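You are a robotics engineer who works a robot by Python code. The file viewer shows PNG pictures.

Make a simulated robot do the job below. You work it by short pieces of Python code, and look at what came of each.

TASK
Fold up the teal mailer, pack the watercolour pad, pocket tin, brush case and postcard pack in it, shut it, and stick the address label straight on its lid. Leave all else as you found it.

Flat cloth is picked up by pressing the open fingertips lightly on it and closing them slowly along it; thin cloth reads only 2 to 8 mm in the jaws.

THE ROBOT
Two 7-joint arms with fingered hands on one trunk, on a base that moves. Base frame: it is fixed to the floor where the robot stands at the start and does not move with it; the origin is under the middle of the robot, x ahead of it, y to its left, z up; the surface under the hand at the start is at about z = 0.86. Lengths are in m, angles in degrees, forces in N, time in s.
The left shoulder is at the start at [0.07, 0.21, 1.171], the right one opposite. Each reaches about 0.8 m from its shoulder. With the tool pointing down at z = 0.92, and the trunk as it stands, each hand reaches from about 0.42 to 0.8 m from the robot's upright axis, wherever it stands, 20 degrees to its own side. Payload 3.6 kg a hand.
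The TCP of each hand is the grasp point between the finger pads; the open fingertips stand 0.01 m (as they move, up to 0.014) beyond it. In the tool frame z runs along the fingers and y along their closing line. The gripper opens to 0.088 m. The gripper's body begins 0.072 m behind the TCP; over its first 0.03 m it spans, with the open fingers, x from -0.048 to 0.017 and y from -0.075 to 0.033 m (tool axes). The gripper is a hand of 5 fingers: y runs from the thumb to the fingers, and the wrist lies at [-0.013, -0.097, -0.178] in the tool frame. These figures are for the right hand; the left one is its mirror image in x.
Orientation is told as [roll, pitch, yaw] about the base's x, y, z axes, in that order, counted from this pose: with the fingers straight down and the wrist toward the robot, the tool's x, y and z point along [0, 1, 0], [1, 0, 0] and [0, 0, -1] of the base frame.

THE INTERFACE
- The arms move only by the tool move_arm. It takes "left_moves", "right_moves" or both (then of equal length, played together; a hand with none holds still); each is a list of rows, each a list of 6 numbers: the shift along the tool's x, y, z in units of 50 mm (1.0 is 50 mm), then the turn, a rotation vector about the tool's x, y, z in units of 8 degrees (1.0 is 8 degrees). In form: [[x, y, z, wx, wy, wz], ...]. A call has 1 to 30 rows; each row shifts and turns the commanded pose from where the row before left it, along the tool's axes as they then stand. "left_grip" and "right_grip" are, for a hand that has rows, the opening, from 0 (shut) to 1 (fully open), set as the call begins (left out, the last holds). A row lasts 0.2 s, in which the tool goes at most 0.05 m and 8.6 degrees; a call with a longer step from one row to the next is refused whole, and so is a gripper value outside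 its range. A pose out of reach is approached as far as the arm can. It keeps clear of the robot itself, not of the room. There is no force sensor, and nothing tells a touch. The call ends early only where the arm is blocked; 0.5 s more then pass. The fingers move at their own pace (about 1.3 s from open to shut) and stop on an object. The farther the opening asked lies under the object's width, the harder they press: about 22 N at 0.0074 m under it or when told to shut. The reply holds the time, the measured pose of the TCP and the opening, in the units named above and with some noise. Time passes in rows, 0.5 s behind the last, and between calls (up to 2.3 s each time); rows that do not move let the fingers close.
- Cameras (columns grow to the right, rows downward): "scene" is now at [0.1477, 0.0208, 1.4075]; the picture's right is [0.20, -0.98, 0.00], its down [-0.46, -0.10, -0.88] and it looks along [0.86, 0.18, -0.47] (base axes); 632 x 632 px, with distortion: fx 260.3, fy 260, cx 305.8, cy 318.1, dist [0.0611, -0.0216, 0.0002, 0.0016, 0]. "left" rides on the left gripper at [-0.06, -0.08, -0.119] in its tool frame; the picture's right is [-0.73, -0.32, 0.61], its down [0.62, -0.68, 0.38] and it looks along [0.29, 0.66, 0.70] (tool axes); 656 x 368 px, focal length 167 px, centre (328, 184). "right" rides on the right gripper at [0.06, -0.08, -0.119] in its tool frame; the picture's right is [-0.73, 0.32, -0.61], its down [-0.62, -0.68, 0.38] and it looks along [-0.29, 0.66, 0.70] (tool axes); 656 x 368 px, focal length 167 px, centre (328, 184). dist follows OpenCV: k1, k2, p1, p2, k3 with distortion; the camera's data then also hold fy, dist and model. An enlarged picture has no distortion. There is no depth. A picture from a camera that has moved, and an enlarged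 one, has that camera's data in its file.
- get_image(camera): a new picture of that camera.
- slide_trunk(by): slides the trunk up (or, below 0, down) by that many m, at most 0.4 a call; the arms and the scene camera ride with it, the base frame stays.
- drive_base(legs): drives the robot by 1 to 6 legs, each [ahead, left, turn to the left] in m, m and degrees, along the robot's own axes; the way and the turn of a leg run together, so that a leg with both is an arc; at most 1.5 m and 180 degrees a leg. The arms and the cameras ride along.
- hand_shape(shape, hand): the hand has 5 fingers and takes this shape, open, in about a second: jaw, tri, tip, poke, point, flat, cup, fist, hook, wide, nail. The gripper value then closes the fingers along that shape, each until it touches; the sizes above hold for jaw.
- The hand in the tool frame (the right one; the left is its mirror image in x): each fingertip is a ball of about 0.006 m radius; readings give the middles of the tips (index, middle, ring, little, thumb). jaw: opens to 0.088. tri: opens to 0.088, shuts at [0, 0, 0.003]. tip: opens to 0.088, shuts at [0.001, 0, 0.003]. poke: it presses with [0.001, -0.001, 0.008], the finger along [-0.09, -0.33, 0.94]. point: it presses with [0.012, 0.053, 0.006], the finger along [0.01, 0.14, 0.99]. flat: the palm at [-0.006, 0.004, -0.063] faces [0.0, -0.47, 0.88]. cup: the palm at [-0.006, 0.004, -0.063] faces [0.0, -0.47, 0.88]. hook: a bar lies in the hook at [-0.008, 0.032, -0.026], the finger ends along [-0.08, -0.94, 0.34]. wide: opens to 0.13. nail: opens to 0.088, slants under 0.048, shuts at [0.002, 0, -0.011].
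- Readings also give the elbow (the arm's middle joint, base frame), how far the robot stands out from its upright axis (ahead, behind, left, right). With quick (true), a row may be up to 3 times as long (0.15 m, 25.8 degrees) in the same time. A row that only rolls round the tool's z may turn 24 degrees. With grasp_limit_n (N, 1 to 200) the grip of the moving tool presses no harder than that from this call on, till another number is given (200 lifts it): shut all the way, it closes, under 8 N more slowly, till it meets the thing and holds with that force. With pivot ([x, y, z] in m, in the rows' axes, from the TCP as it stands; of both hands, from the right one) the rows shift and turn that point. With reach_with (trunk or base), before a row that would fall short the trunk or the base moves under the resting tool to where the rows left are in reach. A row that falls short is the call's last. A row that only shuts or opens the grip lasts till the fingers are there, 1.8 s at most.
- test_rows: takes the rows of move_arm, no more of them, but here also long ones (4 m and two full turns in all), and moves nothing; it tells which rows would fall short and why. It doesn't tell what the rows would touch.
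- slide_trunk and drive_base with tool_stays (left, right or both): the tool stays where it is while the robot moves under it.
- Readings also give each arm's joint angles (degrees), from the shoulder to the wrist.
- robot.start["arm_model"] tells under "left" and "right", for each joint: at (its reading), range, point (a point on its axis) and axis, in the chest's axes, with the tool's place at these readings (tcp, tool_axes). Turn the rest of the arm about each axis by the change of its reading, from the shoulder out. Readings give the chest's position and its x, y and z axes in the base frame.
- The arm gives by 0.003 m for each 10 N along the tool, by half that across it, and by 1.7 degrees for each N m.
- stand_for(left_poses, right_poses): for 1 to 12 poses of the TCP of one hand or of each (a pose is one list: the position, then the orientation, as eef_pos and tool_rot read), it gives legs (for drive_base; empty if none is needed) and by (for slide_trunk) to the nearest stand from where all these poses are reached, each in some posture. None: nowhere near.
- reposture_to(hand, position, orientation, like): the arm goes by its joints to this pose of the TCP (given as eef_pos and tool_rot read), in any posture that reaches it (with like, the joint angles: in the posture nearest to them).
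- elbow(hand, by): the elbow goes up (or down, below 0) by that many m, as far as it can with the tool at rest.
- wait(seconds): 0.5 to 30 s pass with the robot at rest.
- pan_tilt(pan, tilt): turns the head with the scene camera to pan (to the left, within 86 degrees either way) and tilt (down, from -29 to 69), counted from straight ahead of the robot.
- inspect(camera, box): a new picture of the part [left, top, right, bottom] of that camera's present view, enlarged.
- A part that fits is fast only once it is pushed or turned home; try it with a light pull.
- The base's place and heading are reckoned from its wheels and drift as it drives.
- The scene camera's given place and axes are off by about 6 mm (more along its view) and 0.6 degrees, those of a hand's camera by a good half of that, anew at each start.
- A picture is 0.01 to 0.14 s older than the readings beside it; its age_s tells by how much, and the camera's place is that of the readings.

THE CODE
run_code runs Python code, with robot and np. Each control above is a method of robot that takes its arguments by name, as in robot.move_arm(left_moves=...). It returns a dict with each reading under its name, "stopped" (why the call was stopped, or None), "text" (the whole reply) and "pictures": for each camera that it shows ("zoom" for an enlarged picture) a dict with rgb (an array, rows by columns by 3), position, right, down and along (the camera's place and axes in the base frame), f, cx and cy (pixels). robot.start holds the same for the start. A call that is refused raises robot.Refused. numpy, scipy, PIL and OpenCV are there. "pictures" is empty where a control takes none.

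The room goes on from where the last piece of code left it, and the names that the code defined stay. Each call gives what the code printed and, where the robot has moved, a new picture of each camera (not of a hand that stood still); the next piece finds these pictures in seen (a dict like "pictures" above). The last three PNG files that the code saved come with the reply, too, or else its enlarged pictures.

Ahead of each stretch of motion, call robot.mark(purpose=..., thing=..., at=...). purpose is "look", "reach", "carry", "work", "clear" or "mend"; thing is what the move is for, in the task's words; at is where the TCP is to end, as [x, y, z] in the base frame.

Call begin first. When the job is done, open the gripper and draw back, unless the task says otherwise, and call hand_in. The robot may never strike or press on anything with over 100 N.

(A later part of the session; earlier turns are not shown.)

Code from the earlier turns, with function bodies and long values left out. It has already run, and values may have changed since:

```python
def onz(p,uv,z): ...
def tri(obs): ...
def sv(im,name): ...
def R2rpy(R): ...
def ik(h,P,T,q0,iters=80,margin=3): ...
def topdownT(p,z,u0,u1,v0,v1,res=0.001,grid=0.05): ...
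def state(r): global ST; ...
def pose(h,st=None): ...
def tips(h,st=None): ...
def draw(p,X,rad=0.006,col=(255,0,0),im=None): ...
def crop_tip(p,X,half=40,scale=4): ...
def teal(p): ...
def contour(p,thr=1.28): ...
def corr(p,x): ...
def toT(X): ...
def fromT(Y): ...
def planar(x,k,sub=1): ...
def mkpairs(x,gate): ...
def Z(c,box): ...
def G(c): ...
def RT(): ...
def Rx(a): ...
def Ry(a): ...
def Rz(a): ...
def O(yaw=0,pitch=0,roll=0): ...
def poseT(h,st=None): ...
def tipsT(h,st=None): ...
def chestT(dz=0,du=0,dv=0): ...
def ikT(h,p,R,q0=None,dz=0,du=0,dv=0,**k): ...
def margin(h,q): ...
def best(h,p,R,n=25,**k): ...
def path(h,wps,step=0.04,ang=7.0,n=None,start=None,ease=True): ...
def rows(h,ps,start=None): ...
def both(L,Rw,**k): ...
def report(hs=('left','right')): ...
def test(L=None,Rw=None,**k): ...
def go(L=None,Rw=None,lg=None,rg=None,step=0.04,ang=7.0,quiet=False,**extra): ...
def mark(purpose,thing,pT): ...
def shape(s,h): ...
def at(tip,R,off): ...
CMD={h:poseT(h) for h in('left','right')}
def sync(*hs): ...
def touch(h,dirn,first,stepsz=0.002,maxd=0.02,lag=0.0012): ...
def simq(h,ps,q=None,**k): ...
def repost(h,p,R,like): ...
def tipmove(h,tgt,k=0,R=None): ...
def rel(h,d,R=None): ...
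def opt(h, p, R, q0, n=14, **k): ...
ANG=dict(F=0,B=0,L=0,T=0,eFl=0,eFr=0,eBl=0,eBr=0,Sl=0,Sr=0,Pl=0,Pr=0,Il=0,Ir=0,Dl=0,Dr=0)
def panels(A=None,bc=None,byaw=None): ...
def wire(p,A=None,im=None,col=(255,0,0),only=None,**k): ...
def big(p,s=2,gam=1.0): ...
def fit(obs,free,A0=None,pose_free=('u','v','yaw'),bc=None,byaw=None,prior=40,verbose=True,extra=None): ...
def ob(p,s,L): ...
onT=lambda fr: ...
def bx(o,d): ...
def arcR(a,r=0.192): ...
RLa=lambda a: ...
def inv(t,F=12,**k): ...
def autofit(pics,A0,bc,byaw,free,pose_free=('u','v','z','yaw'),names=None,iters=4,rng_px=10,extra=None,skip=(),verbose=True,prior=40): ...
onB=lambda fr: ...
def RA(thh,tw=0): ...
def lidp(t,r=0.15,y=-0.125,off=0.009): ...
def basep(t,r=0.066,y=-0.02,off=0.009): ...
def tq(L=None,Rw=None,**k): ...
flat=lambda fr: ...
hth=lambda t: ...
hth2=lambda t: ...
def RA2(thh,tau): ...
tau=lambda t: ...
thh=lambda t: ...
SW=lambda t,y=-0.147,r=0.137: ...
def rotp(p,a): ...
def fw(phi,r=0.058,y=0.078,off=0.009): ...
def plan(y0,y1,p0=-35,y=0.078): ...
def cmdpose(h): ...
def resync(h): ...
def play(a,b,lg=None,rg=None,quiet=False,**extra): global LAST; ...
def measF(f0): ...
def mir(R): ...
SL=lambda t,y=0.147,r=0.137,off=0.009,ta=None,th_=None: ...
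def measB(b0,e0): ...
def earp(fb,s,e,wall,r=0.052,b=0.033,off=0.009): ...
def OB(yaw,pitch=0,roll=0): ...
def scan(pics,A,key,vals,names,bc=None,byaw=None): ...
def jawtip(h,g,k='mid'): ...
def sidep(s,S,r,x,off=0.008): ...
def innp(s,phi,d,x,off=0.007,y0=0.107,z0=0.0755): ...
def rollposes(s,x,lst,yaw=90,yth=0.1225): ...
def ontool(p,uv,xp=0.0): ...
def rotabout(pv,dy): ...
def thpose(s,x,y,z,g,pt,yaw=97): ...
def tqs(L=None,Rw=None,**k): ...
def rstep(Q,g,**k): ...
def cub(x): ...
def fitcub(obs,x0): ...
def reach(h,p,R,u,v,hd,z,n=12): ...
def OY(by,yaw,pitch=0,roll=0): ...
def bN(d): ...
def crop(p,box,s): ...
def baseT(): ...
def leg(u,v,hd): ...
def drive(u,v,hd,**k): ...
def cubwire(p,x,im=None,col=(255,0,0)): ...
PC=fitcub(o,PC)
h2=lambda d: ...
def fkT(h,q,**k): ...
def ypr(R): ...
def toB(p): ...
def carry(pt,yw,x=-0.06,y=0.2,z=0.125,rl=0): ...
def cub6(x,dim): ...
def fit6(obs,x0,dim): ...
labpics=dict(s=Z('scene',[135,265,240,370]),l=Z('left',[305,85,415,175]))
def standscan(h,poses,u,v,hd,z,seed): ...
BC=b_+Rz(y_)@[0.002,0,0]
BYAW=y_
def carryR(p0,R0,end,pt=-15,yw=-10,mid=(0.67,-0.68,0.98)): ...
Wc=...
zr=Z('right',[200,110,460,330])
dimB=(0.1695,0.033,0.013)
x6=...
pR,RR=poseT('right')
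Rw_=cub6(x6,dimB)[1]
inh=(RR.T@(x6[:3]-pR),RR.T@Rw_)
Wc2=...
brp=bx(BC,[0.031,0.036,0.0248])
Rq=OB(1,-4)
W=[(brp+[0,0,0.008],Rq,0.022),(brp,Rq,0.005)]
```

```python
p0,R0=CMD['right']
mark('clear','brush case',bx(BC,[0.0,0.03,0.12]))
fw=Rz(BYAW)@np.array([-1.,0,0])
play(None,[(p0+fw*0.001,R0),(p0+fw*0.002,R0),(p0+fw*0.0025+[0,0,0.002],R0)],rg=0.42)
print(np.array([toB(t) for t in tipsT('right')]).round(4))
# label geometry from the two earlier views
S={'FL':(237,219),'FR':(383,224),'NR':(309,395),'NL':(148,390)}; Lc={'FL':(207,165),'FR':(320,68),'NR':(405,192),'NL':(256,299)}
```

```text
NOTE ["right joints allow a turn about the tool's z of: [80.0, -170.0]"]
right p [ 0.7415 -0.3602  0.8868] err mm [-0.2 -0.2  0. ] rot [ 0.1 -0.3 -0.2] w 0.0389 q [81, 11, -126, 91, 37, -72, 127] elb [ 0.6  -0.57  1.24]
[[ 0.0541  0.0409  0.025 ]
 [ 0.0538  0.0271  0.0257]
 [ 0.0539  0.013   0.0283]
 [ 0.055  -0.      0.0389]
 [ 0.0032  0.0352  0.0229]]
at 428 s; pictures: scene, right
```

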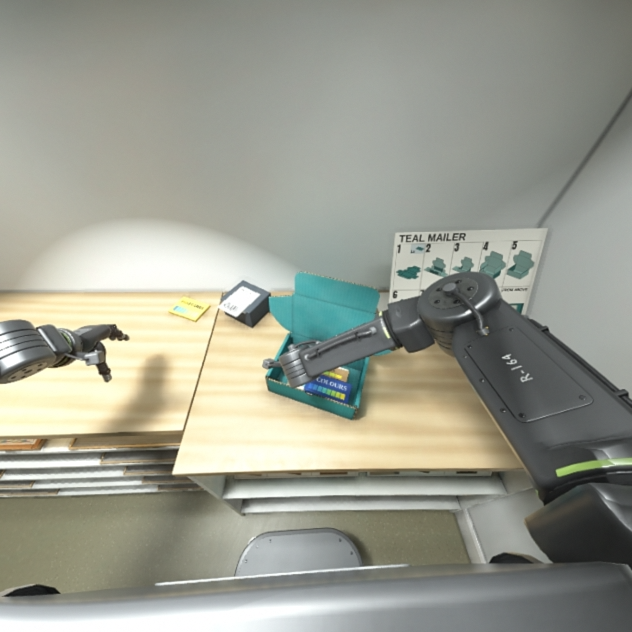

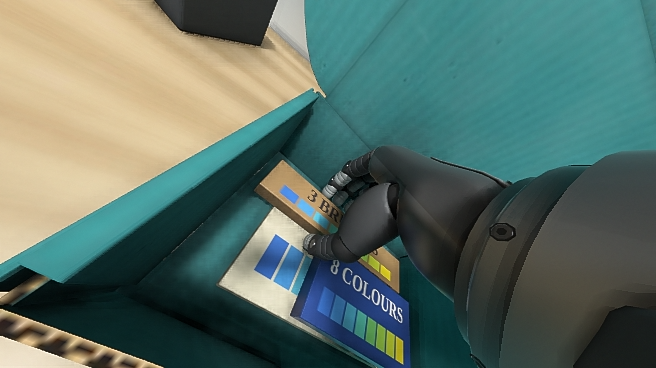

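```python
LAB={}
for k in S:
    X,e=tri([(labpics['s'],np.array(S[k],float)),(labpics['l'],np.array(Lc[k],float))]); LAB[k]=RT().T@X; print(k,LAB[k].round(4),e)
ax=(LAB['FL']+LAB['FR']-LAB['NL']-LAB['NR'])/2; print(np.linalg.norm(ax),np.degrees(np.arctan2(ax[1],ax[0])),np.linalg.norm(LAB['NL']-LAB['NR']))
nm=(LAB['NL']+LAB['NR'])/2; ly=np.degrees(np.arctan2(ax[1],ax[0]))
PCb=[0.988,0.033,0.868]
for (u,v,hd,z) in [(0.22,-0.20,-20,1.22),(0.21,-0.17,-22,1.24),(0.20,-0.17,-20,1.22)]:
    print((u,v,hd,z))
    print(' PC',reach('left',PCb,O(-23.5),u,v,hd,z),' place',reach('left',bx(BC,[0,0,0.04]),OB(0),u,v,hd,z),reach('left',bx(BC,[-0.01,0,0.11]),OB(0),u,v,hd,z))
    for h,s in(('left',1),('right',-1)):
        print(' flap',h,reach(h,bx(BC,[0.095,s*0.165,0.16]),OB(-s*55,-45),u,v,hd,z),reach(h,bx(BC,[-0.01,s*0.115,0.115]),OB(-s*60,-45),u,v,hd,z))
    print(' tuckR',reach('right',bx(BC,[-0.06,-0.02,0.23]),OB(50,-25),u,v,hd,z),reach('right',bx(BC,[-0.075,-0.02,0.10]),OB(45,-45),u,v,hd,z))
    print(' label',reach('left',nm,O(ly,-80),u,v,hd,z),reach('left',nm,O(ly,-55),u,v,hd,z),' on lid',reach('left',bx(BC,[-0.055,-0.02,0.10]),OB(0,-75),u,v,hd,z),reach('left',bx(BC,[-0.055,-0.02,0.10]),OB(0,-50),u,v,hd,z))
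```

```text
FL [ 1.0195 -0.1619  0.9328] [0.0002, 0.0002]
FR [ 0.9783 -0.2255  0.9319] [0.0004, 0.0004]
NR [ 0.884  -0.1626  0.9302] [0.0001, 0.0001]
NL [ 0.9253 -0.0987  0.9316] [0.0005, 0.0005]
0.1134348649844918 -33.800520672904916 0.07602255406497974
(0.22, -0.2, -20, 1.22)
 PC (33.9, [62, 46, -65, 36, 90, -41, -24])  place (5.85, [79, 18, -104, 99, 39, -75, 95]) (15.03, [115, 6, -132, 106, -118, 54, -66])
 flap left (56.9, [67, 56, -83, 87, -2, 22, 76]) (36.72, [18, 47, -31, 107, 110, -29, -61])
 flap right (49.82, [54, 52, -62, 82, -29, 31, 95]) (40.38, [41, 60, -62, 104, -23, 21, 83])
 tuckR (13.18, [71, 52, -71, 131, 52, -45, 36]) (18.04, [-10, -5, -4, 126, 53, -56, -51])
 label (38.56, [13, 26, -12, 66, 10, 42, 21]) (56.61, [18, 50, -35, 87, 77, 15, -24])  on lid (24.36, [-4, 1, -48, 99, 64, 50, -78]) (22.67, [-2, 0, -48, 114, -70, -54, 59])
(0.21, -0.17, -22, 1.24)
 PC (28.07, [51, 32, -8, 30, 45, -52, -32])  place (20.15, [95, 7, -127, 91, 50, -59, 110]) (13.73, [99, 12, -117, 99, 55, -67, 104])
 flap left (59.61, [64, 53, -82, 83, 0, 21, 72]) (41.21, [22, 46, -38, 103, 115, -24, -66])
 flap right (44.08, [70, 48, -88, 69, 1, 37, 73]) (50.78, [39, 54, -57, 93, -28, 30, 85])
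 tuckR (18.9, [54, 47, -54, 125, 58, -49, 18]) (25.48, [2, 29, -26, 119, 57, -26, -28])
 label (35.32, [16, 22, -10, 59, 6, 46, 20]) (61.22, [15, 42, -28, 83, 62, 11, -17])  on lid (19.74, [7, 3, -56, 90, -107, -61, 102]) (19.79, [6, 2, -53, 106, -69, -61, 67])
(0.2, -0.17, -20, 1.22)
 PC (11.81, [63, 26, 4, 14, -148, 50, 139])  place (14.49, [87, 11, -112, 89, 47, -67, 97]) (14.48, [100, 11, -115, 96, 58, -67, 100])
 flap left (54.96, [56, 47, -62, 80, -35, 26, 100]) (42.62, [31, 47, -46, 101, 119, -22, -66])
 flap right (43.74, [61, 49, -69, 70, -20, 37, 88]) (48.64, [55, 60, -78, 95, -3, 26, 68])
 tuckR (19.1, [47, 42, -40, 125, 59, -59, 13]) (23.0, [-4, 2, -3, 121, -123, 54, 132])
 label (37.12, [18, 14, 2, 60, -17, 44, 34]) (61.86, [20, 40, -28, 82, 59, 7, -15])  on lid (20.73, [10, 3, -58, 92, -103, -60, 98]) (17.9, [2, -5, -47, 107, -70, -53, 59])
at 428 s; pictures: none, as the robot has not moved
```

```python
p0,R0=CMD['right']; u0,v0,h0=baseT()
park=np.array([u0,v0,0])+Rz(h0)@[0.43,-0.34,1.10]
W=[(p0+[0,0,0.018],R0,0.012),(bx(BC,[0.012,0.03,0.105]),R0,0.035),(bx(BC,[-0.015,-0.10,0.16]),OB(20,-8)),(park,O(h0+50,-30))]
if tq(Rw=W):
    ps_=path('right',W); play(None,ps_[:3],quiet=True); play(None,ps_[3:],rg=0.1)
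    zb=Z('scene',[250,265,410,425])
    A_,b_,y_=autofit([zb],ANG,BC,BYAW,['L','T','Dl','Dr'],pose_free=('u','v','yaw'),rng_px=10,iters=6); sv(wire(zb,A_,bc=b_,byaw=y_),'b.png')
```

```text
T 16 every row is in reach
NOTE ["right joints allow a turn about the tool's z of: [80.0, -190.0]"]
NOTE ["right joints allow a turn about the tool's z of: [30.0, -100.0]"]
right p [ 0.6656 -0.665   1.1004] err mm [ 0.3 -2.2  0.4] rot [-0.1 -0.1 -0.1] w 0.0089 q [111, 100, -126, 110, 150, -37, -82] elb [ 0.29 -0.85  1.28]
{'L': -1.1, 'T': -0.3, 'Dl': 1.3, 'Dr': 13.3} [ 0.7086 -0.386   0.86  ] -20.66 n 180 med 0.19
at 432 s; pictures: scene, right, b.png
```

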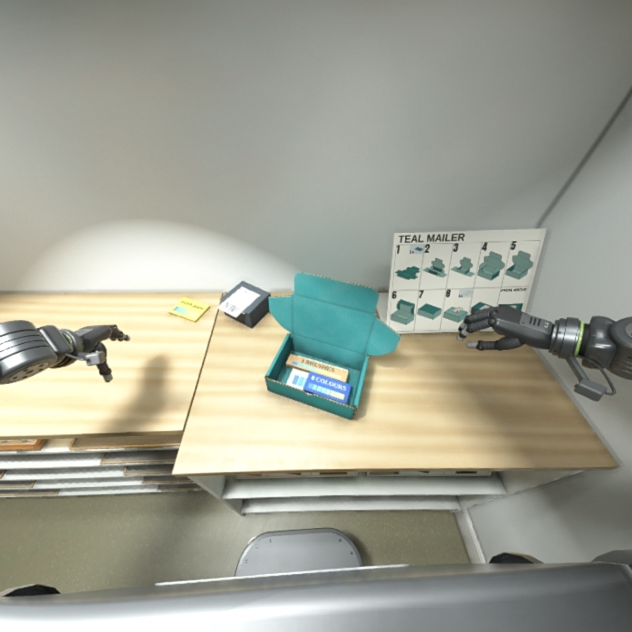

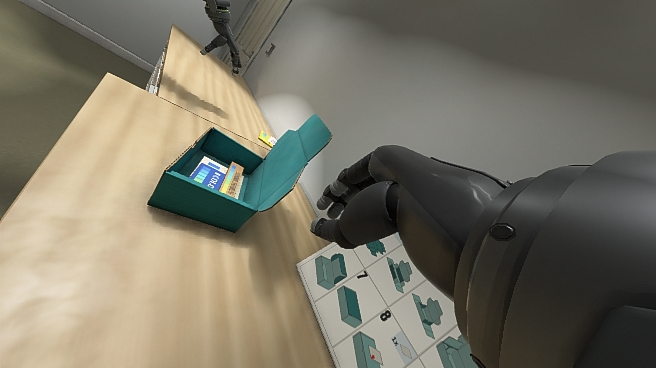

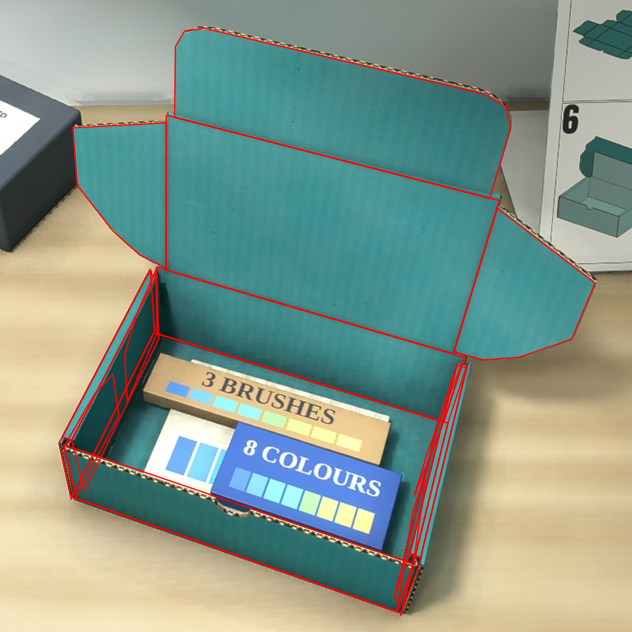

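```python
BC=b_+Rz(y_)@[0.002,0,0]; BYAW=y_; ANG.update(A_)
for uv in [(160,353),(145,388),(390,422),(403,474),(236,421)]: print(toB(toT(onz(zb,np.array(uv,float),0.8845)).ravel()).round(4))
mark('reach','postcard pack',[0.988,0.03,0.87])
drive(0.215,-0.185,-21)
r=robot.slide_trunk(by=-0.07); state(r); sync(); report(); print(ST['left_fingertips'],ST['chest position'])
```

```text
[0.0391 0.0945 0.0245]
[0.0082 0.0932 0.0245]
[ 0.0412 -0.0752  0.0245]
[ 0.006  -0.0926  0.0245]
[0.0054 0.0244 0.0245]
leg [ -0.032   0.154 -23.4  ]
None [  0.21   -0.177 -21.4  ] [0.2695, -0.0755, 1.3045]
left p [ 0.7982 -0.0091  0.9515] err mm [0. 0. 0.] rot [0. 0. 0.] w 0.0885 q [97, 82, -119, 116, 44, -42, 60] elb [0.52 0.25 1.23]
right p [ 0.4866 -0.6594  1.0301] err mm [0. 0. 0.] rot [0. 0. 0.] w 0.0089 q [111, 100, -127, 110, 152, -37, -83] elb [ 0.06 -0.68  1.21]
[[-0.0054, 0.0487, 0.0032], [0.0092, 0.0509, 0.0034], [0.0232, 0.05, 0.0001], [0.0367, 0.0488, -0.017], [0.0, -0.0504, 0.0015]] [0.2694, -0.0745, 1.2358]
at 436 s; pictures: scene, right, left
```

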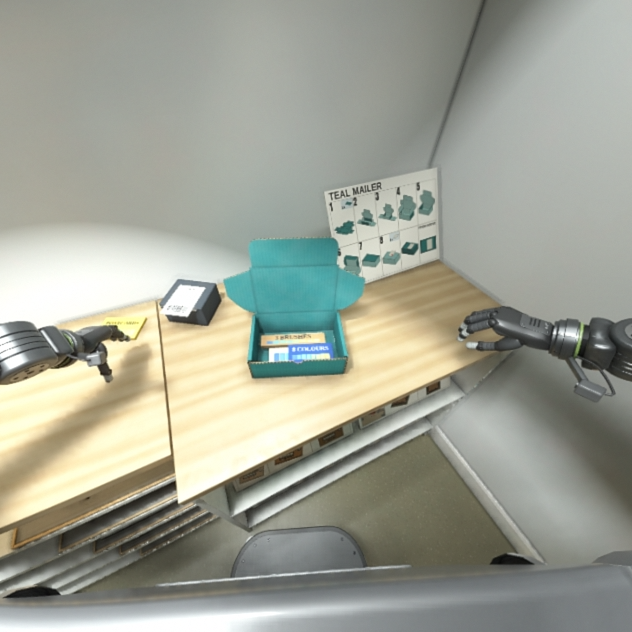

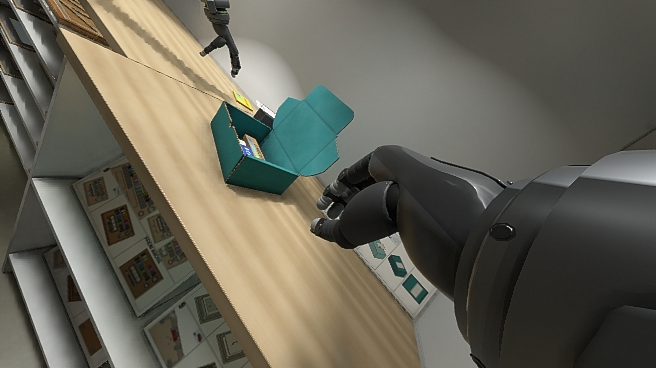

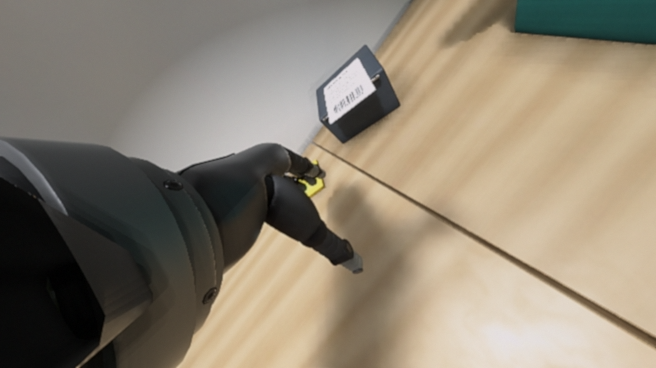

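```python
zp=Z('scene',[80,275,185,380]); zb=Z('scene',[215,230,375,390]); zr=Z('right',[170,75,400,205])
A_,b_,y_=autofit([zb],ANG,BC,BYAW,['L','T','Dl','Dr'],pose_free=('u','v','yaw'),rng_px=16,iters=7); autofit([zr],A_,b_,y_,['L','T','Dl','Dr'],pose_free=('u','v','yaw'),rng_px=10,iters=6)
sv(wire(zb,A_,bc=b_,byaw=y_),'b.png'); sv(big({'rgb':cubwire(zp,PC)},2,1.0),'a.png')
labpics2=dict(s=Z('scene',[138,250,243,355]),l=Z('left',[275,35,445,150]))
```

```text
{'L': -4.8, 'T': 9.5, 'Dl': -7.9, 'Dr': 15.8} [ 0.7071 -0.3868  0.86  ] -21.31 n 133 med 0.12
{'L': -1.2, 'T': 3.1, 'Dl': 2.1, 'Dr': 13.7} [ 0.7098 -0.3917  0.86  ] -21.76 n 269 med 0.66
at 436 s; pictures: b.png, a.png
```

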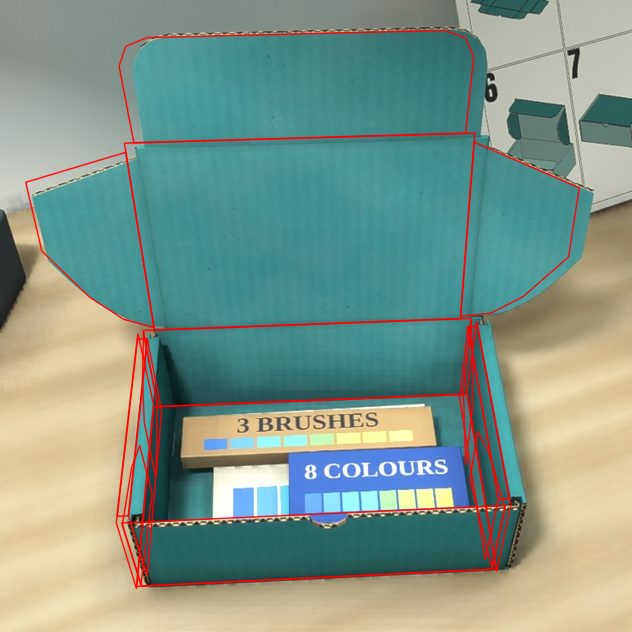

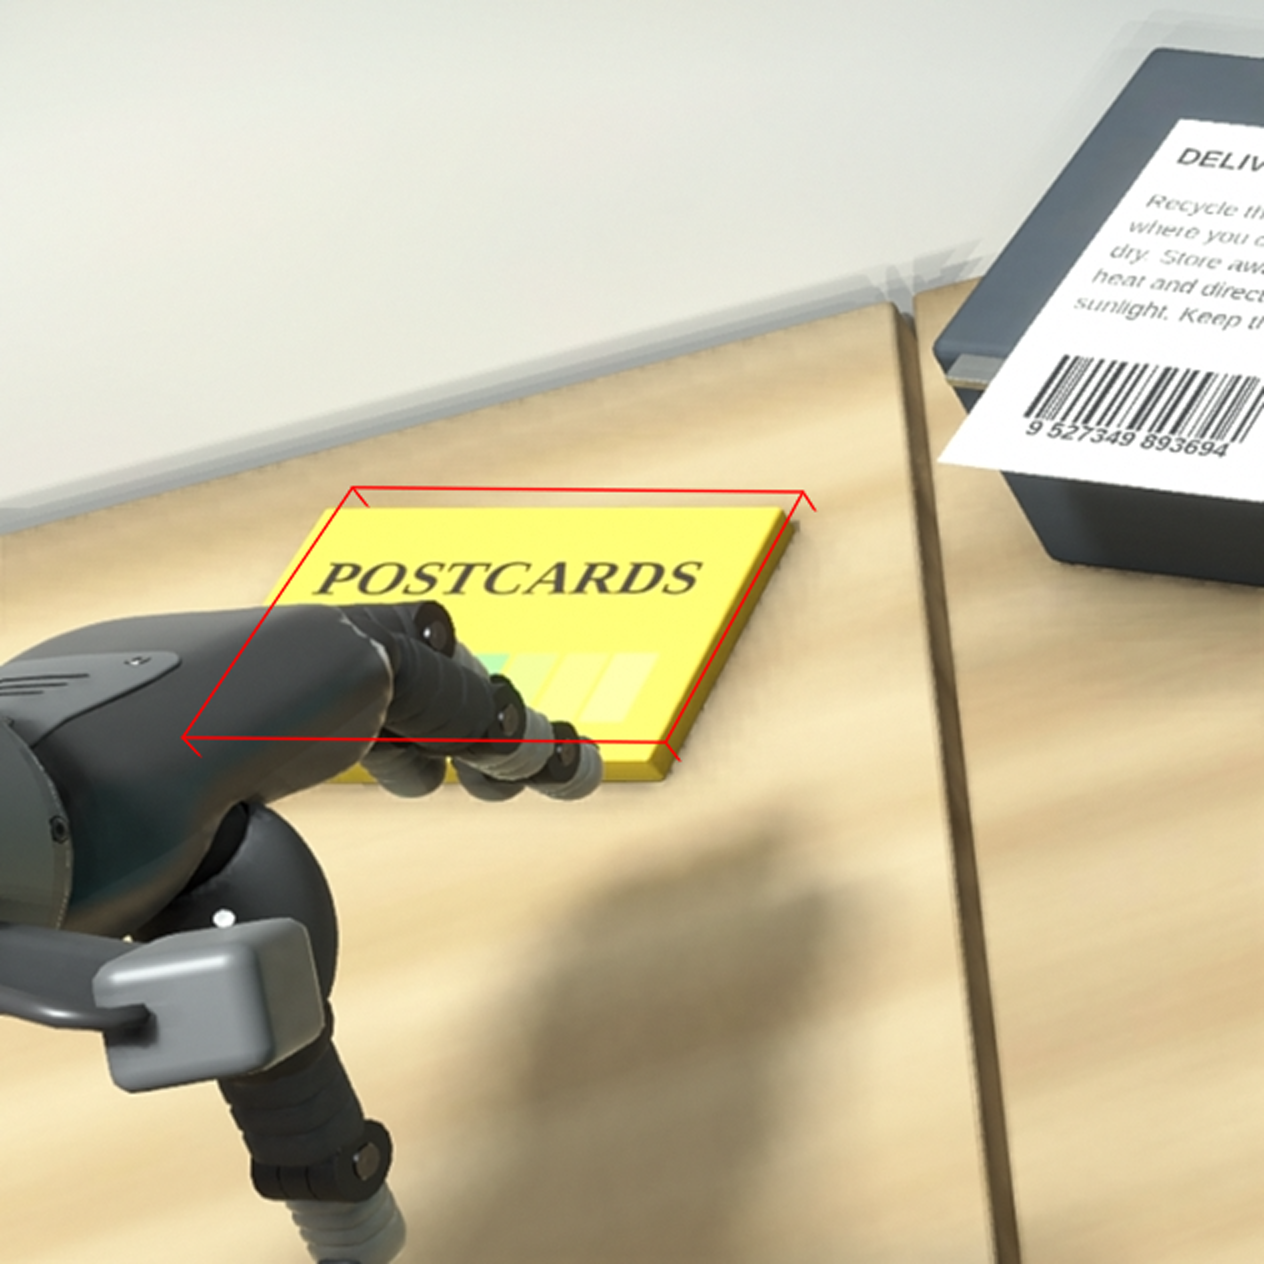

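```python
A_,b_,y_=autofit([zb],ANG,np.array([0.705,-0.393,0.86]),-21.5,['L','T','Dl','Dr'],pose_free=('u','v','yaw'),rng_px=10,iters=6)
sv(wire(zb,A_,bc=b_,byaw=y_),'b.png')
BC=b_+Rz(y_)@[0.002,0,0]; BYAW=y_; ANG.update(A_)
PC=fitcub([(zp,h2({'A':(325,508),'B':(782,507),'B0':(796,526),'C':(651,760),'C0':(665,780)}))],PC)
resync('left')
Rp=O(PC[2],-0.7); pp=np.array([PC[0],PC[1],0.858])-Rp@[0.002,0,0]
Wpick=[(pp+[-0.03,0,0.07],Rp),(pp+[0,0,0.028],Rp,0.025)]
pcp=bx(BC,[0.002,-0.015,0.036])
Wcar=[(pp+[-0.01,0,0.04],Rp),(np.array([0.84,0.02,0.96]),OB(0,-2)),(bx(BC,[-0.03,0.22,0.125]),OB(0,-3)),(bx(BC,[-0.012,0.03,0.12]),OB(0,-2)),(pcp+[0,0,0.065],OB(0,-1))]
tq(L=Wpick+[(pp+[0,0,0.008],Rp)]+Wcar+[(pcp,OB(0,-1))])
```

```text
{'L': -0.9, 'T': -1.0, 'Dl': -0.1, 'Dr': 13.2} [ 0.7047 -0.393   0.86  ] -21.42 n 174 med 0.23
[  0.984    0.0259 -23.8135   0.0779   0.1103   0.0073] rms mm 0.16
  T 26 every row is in reach
at 436 s; pictures: scene, b.png
```

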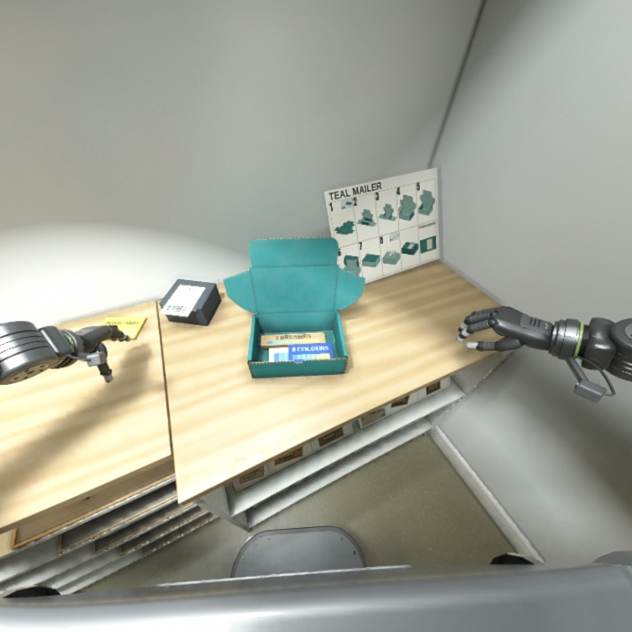

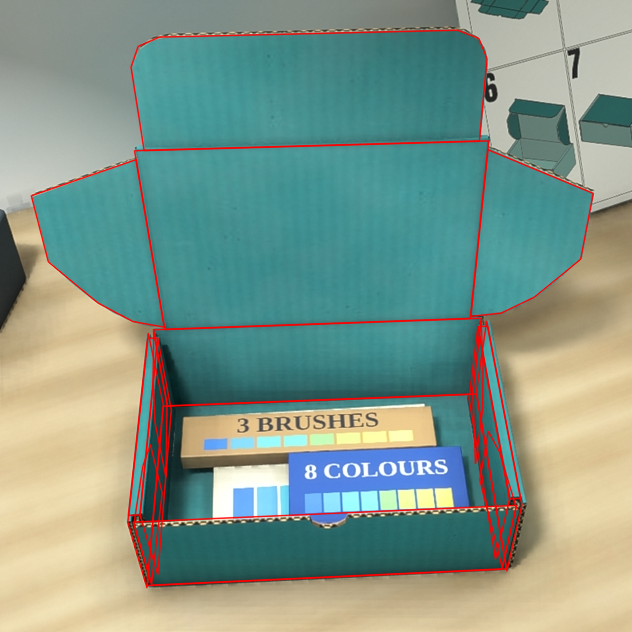

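```python
print('table back edge',toT(onz(zp,np.array((500,408))/2,0.858)))
mark('reach','postcard pack',pp+[0,0,0.01])
go(L=Wpick,lg=0.72)
pt=lambda:print(((tipsT('left')-[PC[0],PC[1],0.858])@Rz(PC[2])).round(4))
pt(); print(ST['left_fingertips'])
zl3=Z('left',[220,70,500,330]); sv(big({'rgb':cubwire(zl3,PC)},2,1.0),'a.png')
```

```text
table back edge [[1.0709 0.0255 0.858 ]]
NOTE ["left joints allow a turn about the tool's z of: [10.0, 0.0]"]
left p [0.9834 0.0255 0.886 ] err mm [0.2 1.4 0. ] rot [ 0.1 -0.  -0.1] w 0.0891 q [76, 50, -104, 45, 113, -29, -18] elb [0.63 0.12 1.18]
[[ 0.0492 -0.0054  0.0264]
 [ 0.0526  0.0075  0.0271]
 [ 0.0526  0.0225  0.03  ]
 [ 0.0508  0.0353  0.047 ]
 [-0.0536 -0.0008  0.0274]]
[[-0.0047, 0.0495, 0.0022], [0.0082, 0.0529, 0.0016], [0.0232, 0.0529, -0.0013], [0.036, 0.0513, -0.0183], [-0.0002, -0.0532, -0.0001]]
at 438 s; pictures: scene, left, a.png
```

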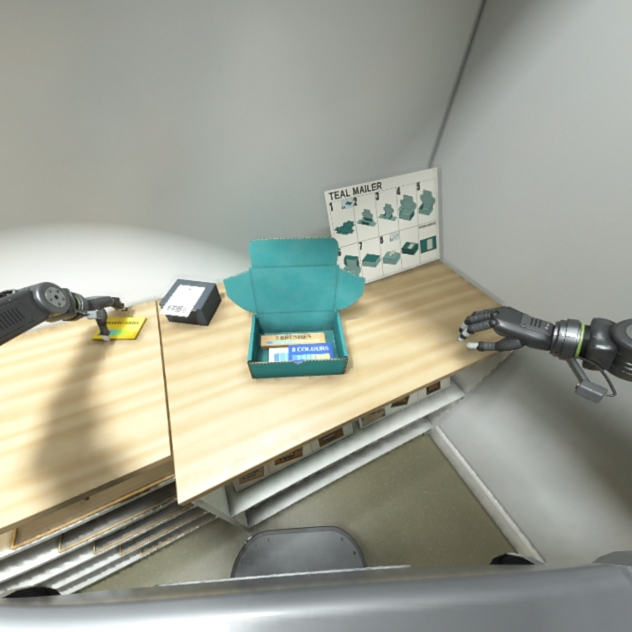

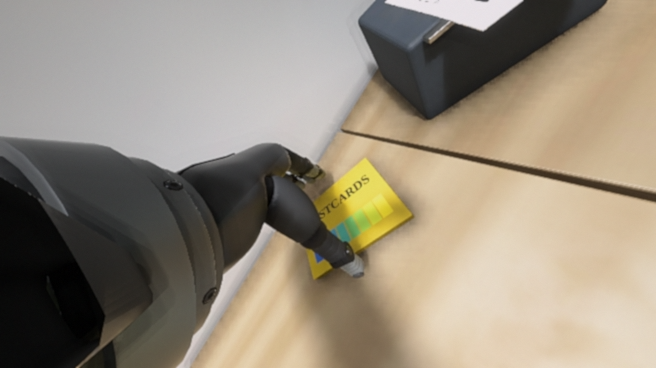

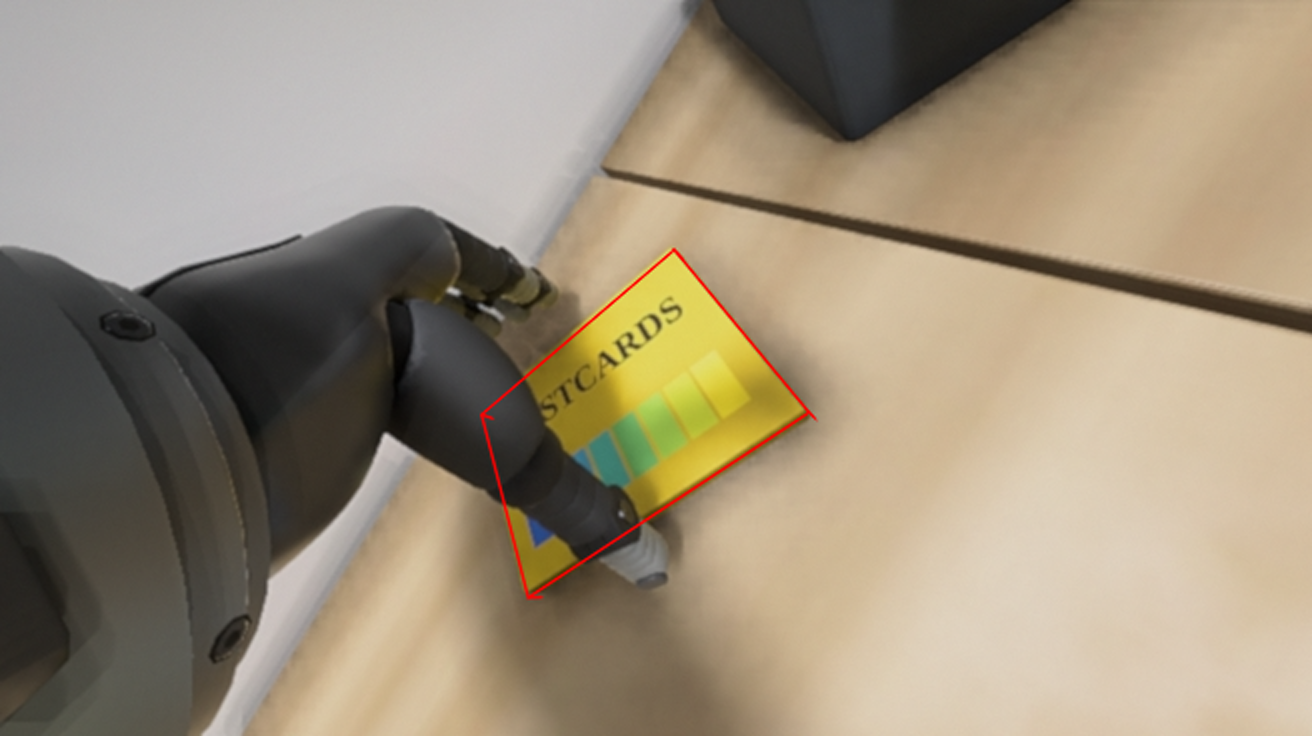

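```python
pg=pp+Rz(PC[2])@[0.0015,0,0]+[0,0,0.0085]
go(L=[(pg,Rp,0.007)],lg=0.69); pt()
play([CMD['left']]*5,None,lg=0.0,grasp_limit_n=9); pt()
zl3=Z('left',[220,70,500,330]); sv(big({'rgb':cubwire(zl3,PC)},2,1.0),'a.png')
```

```text
NOTE ["left joints allow a turn about the tool's z of: [0.0, 0.0]"]
left p [0.9846 0.0244 0.867 ] err mm [0.  0.9 0.5] rot [-0.  -0.3  0. ] w 0.0832 q [72, 47, -100, 39, 116, -29, -23] elb [0.63 0.1  1.16]
[[ 0.0508 -0.0064  0.0074]
 [ 0.0509  0.0078  0.0065]
 [ 0.0529  0.0224  0.0099]
 [ 0.0493  0.0348  0.0274]
 [-0.0502 -0.0014  0.0068]]
NOTE ["left joints allow a turn about the tool's z of: [0.0, 0.0]"]
left p [0.9855 0.0235 0.8688] err mm [0.9 0.1 2.3] rot [ 0.1 -0.1  0.1] w 0.0779 q [72, 47, -100, 39, 116, -29, -23] elb [0.63 0.1  1.16]
[[ 0.0479 -0.0069  0.0073]
 [ 0.0468  0.0081  0.0083]
 [ 0.0468  0.0209  0.011 ]
 [ 0.0445  0.0343  0.0245]
 [-0.0412 -0.0021  0.0067]]
at 441 s; pictures: scene, left, a.png
```

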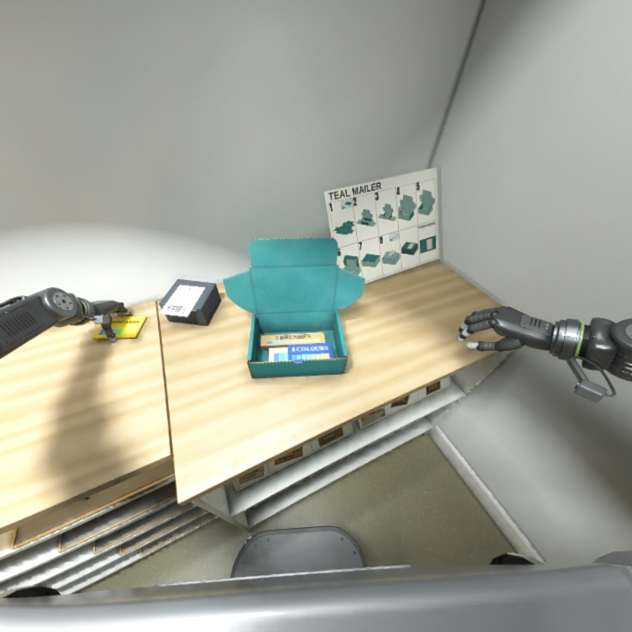

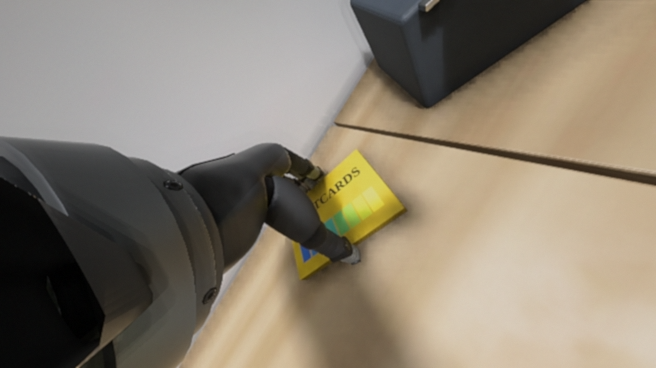

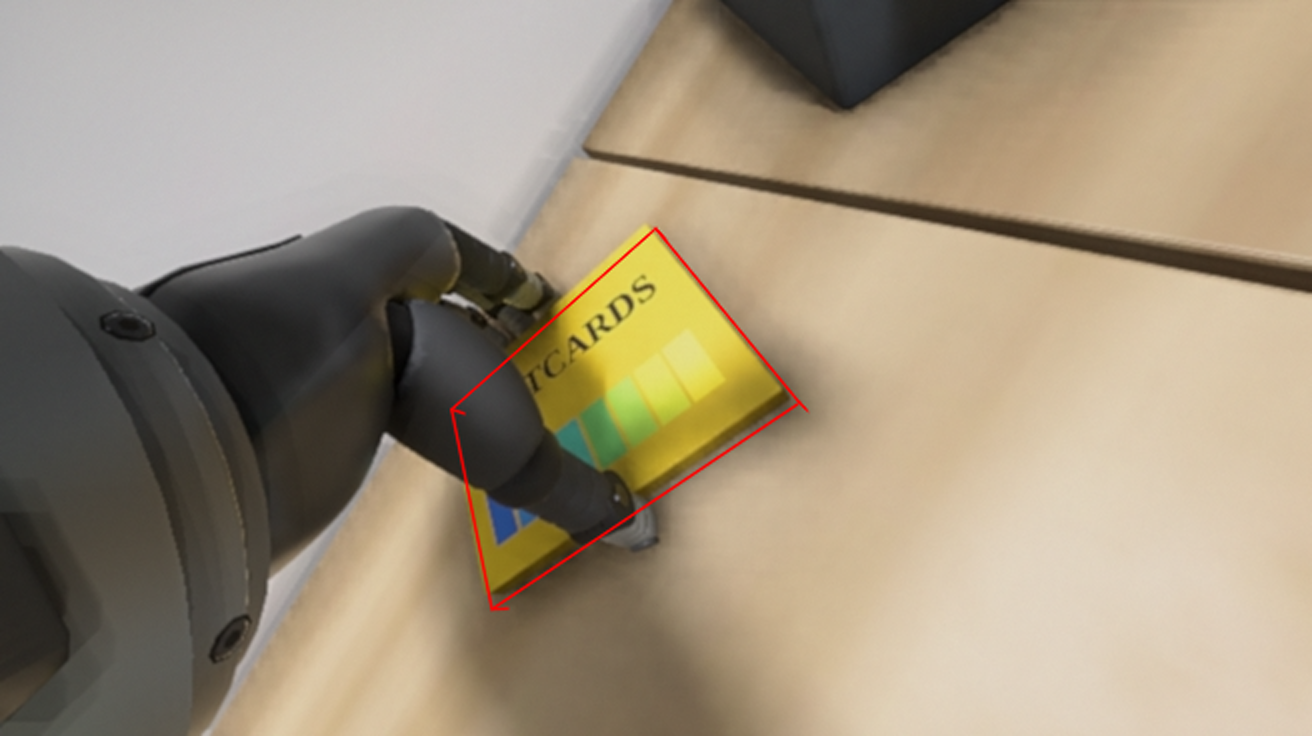

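```python
p0,R0=CMD['left']
mark('carry','postcard pack',pcp)
play([(p0+[dx,0,z],R0) for dx,z in ((0,0),(0,0.002),(0,0.006),(-0.001,0.012),(-0.003,0.02),(-0.007,0.03))],None); pt(); print(ST['left_fingertips'])
zl3=Z('left',[220,70,500,330]); zp3=Z('scene',[60,275,165,380]); sv(big({'rgb':cubwire(zl3,PC)},2,1.0),'a.png'); sv(cubwire(zp3,PC),'b.png')
```

```text
NOTE ["left joints allow a turn about the tool's z of: [0.0, 0.0]"]
left p [0.9775 0.0223 0.8945] err mm [-0.  -1.2 -2. ] rot [ 0.1 -0.2  0.1] w 0.0771 q [81, 53, -111, 50, 113, -28, -13] elb [0.63 0.13 1.19]
[[ 0.0397 -0.0106  0.0327]
 [ 0.0396  0.003   0.0342]
 [ 0.04    0.0165  0.0367]
 [ 0.0372  0.0304  0.0496]
 [-0.0474 -0.0057  0.0331]]
[[-0.0047, 0.0441, 0.0044], [0.0089, 0.044, 0.0029], [0.0224, 0.0445, 0.0005], [0.0363, 0.0419, -0.0124], [0.0003, -0.043, 0.0028]]
at 443 s; pictures: scene, left, a.png, b.png
```

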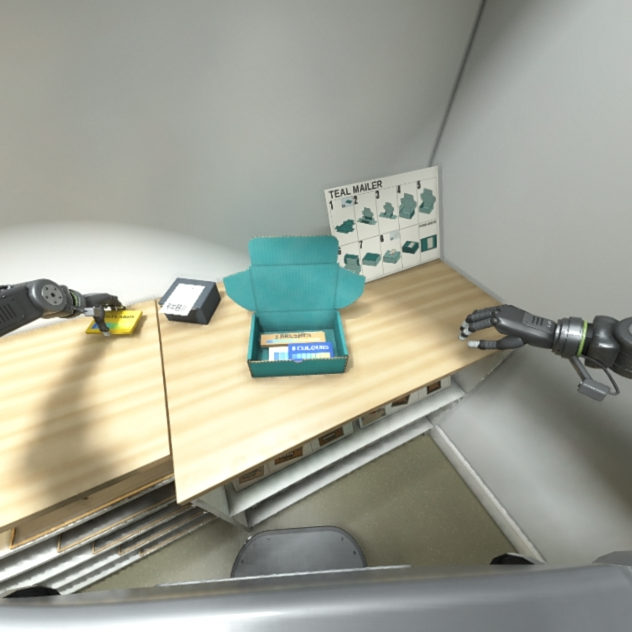

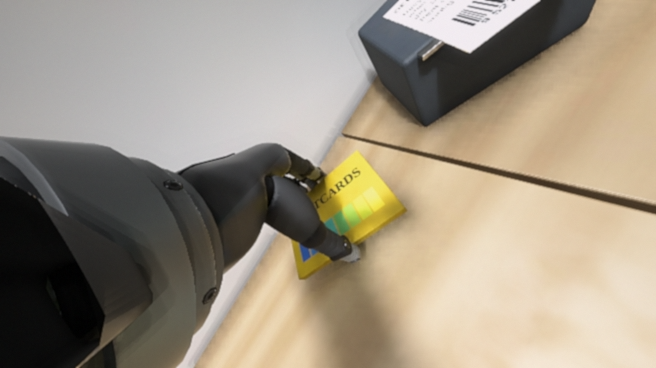

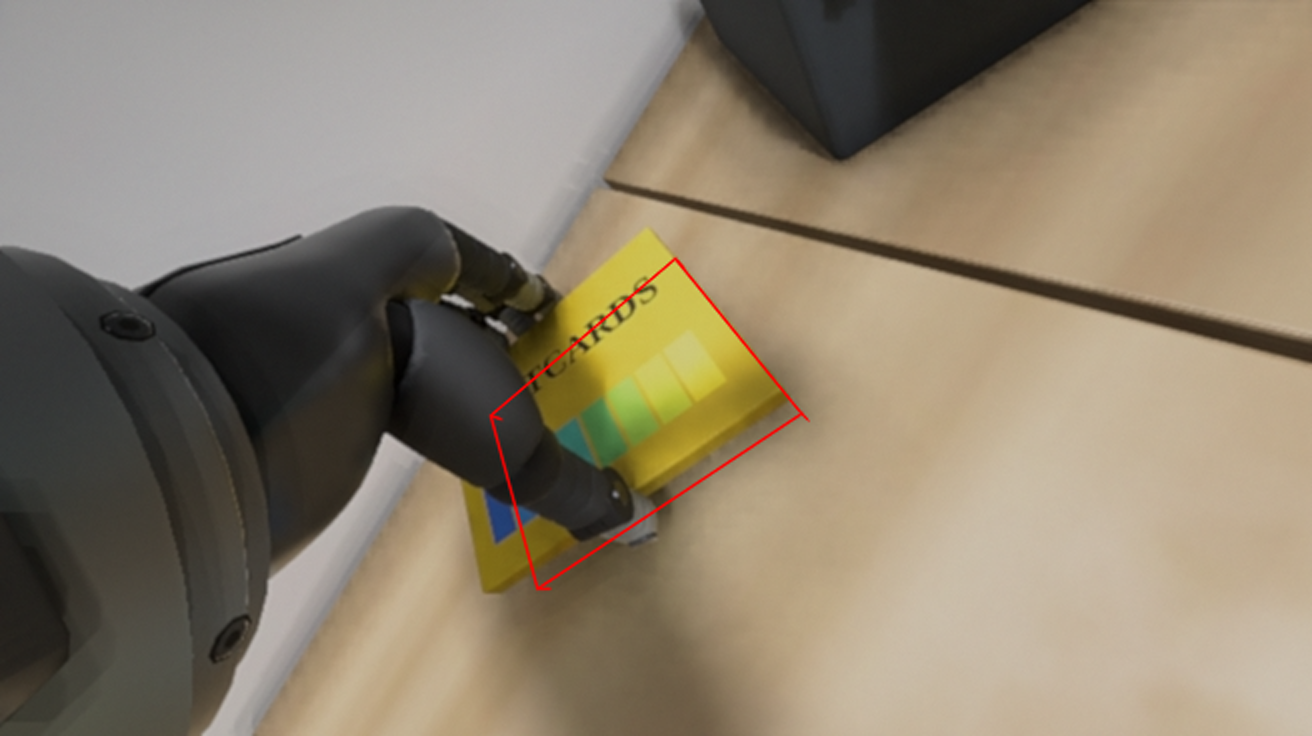

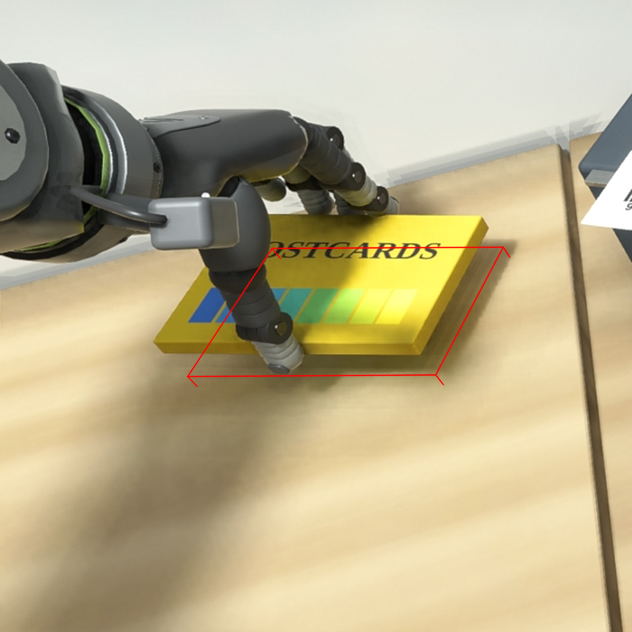

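```python
pcp=bx(BC,[0.0,-0.017,0.0365])
Wcar=[(np.array([0.85,0.02,0.955]),OB(0,-2)),(bx(BC,[-0.03,0.22,0.125]),OB(0,-3)),(bx(BC,[-0.012,0.02,0.12]),OB(0,-2)),(pcp+[0,0,0.06],OB(0,-0.7))]
Wdn=[(pcp+[0,0,0.008],OB(0,-0.7),0.02),(pcp,OB(0,-0.7),0.005)]
if tq(L=Wcar+Wdn,step=0.035):
    go(L=Wcar,step=0.035)
    pl=G('left'); print(np.array([toB(t) for t in tipsT('left')]).round(4))
    A2,b2,y2=autofit([pl],ANG,BC,BYAW,['L','T','Dr'],pose_free=('u','v','z','yaw'),rng_px=8,iters=5,skip=('Dl',)); print(toB(b2))
    sv(big({'rgb':wire(pl)},2,1.0),'a.png')
```

```text
T 23 every row is in reach
NOTE ["left joints allow a turn about the tool's z of: [50.0, -70.0]"]
left p [ 0.7    -0.4096  0.9537] err mm [-0.4 -0.  -2.8] rot [-0.3  0.1 -0.2] w 0.0779 q [93, 11, -113, 95, 50, -68, 99] elb [ 0.65 -0.09  1.24]
[[ 0.0438 -0.022   0.0899]
 [ 0.044  -0.0081  0.0911]
 [ 0.0442  0.0051  0.0936]
 [ 0.0415  0.0191  0.1064]
 [-0.0427 -0.0173  0.091 ]]
{'L': -5.2, 'T': 15.1, 'Dr': 18.5} [ 0.7064 -0.3929  0.8598] -21.34 n 154 med 0.6
[-0.0005  0.0007 -0.0002]
at 448 s; pictures: scene, left, a.png
```

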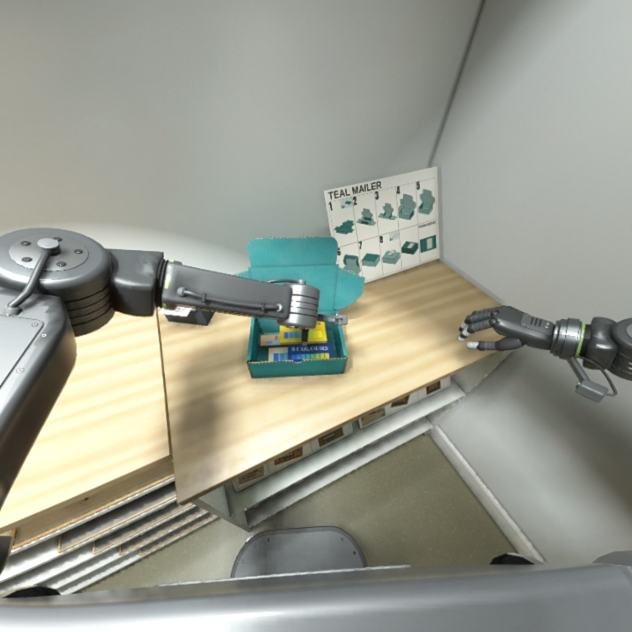

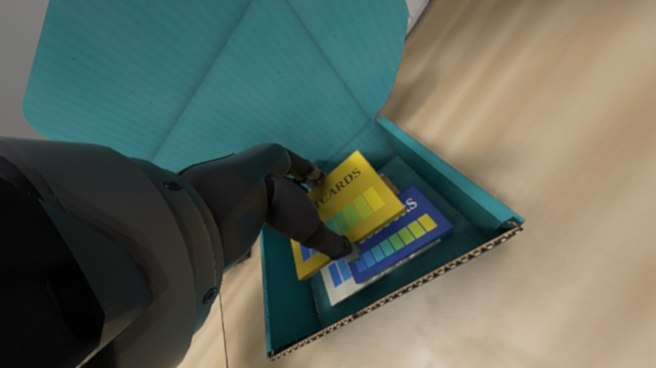

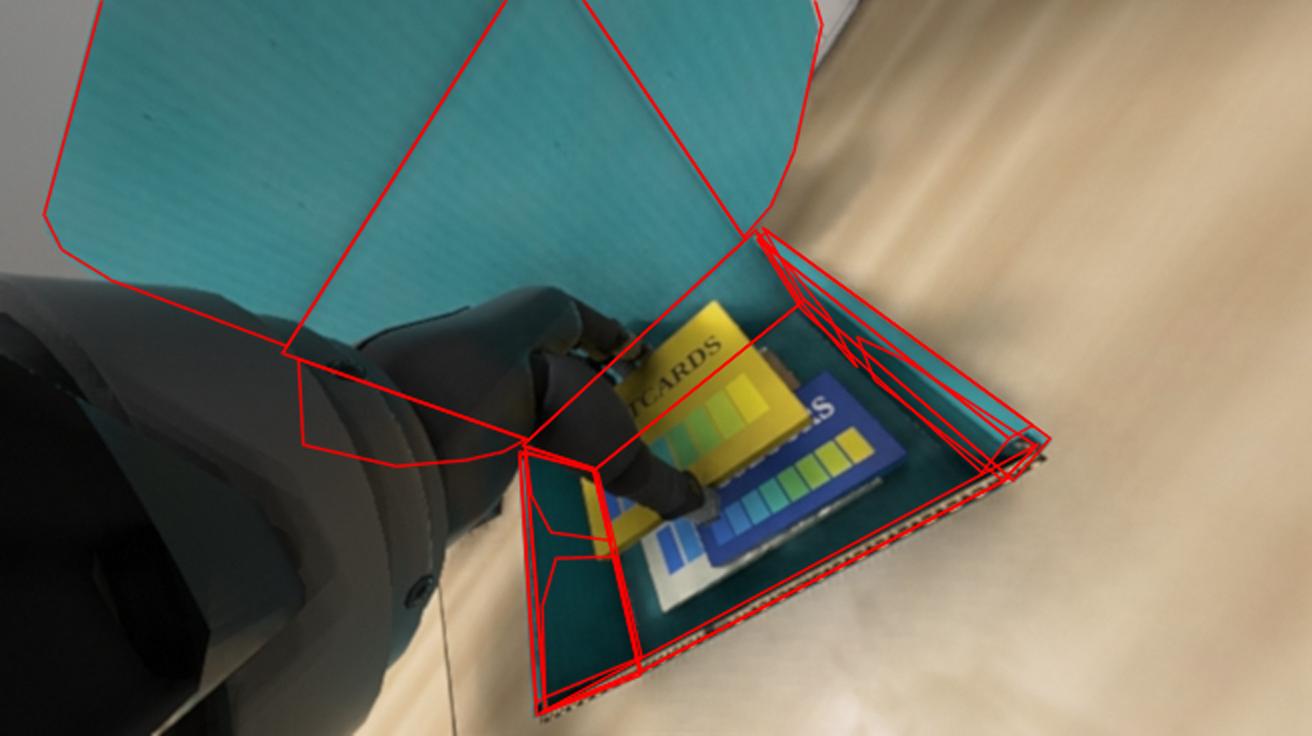

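```python
BC=bx(BC,[-0.0015,0.0005,0]); pcp=bx(BC,[-0.0005,-0.017,0.0365])
go(L=[(pcp+[0,0,0.008],OB(0,-0.7),0.02),(pcp,OB(0,-0.7),0.005)])
print(np.array([toB(t) for t in tipsT('left')]).round(4))
e=(poseT('left')[0]-CMD['left'][0])[2]; print('dz',e)
sv(big({'rgb':wire(G('left'))},2,1.0),'a.png')
```

```text
NOTE ["left joints allow a turn about the tool's z of: [50.0, -70.0]"]
left p [ 0.6994 -0.4079  0.8969] err mm [0.8 0.5 0.4] rot [-0.4 -0.1  0. ] w 0.0779 q [87, 9, -116, 91, 44, -65, 102] elb [ 0.65 -0.1   1.21]
[[ 0.0442 -0.021   0.0332]
 [ 0.0444 -0.0071  0.0344]
 [ 0.0445  0.0061  0.037 ]
 [ 0.0417  0.0201  0.0498]
 [-0.0423 -0.0166  0.034 ]]
dz 0.00040000000000006697
at 450 s; pictures: scene, left, a.png
```

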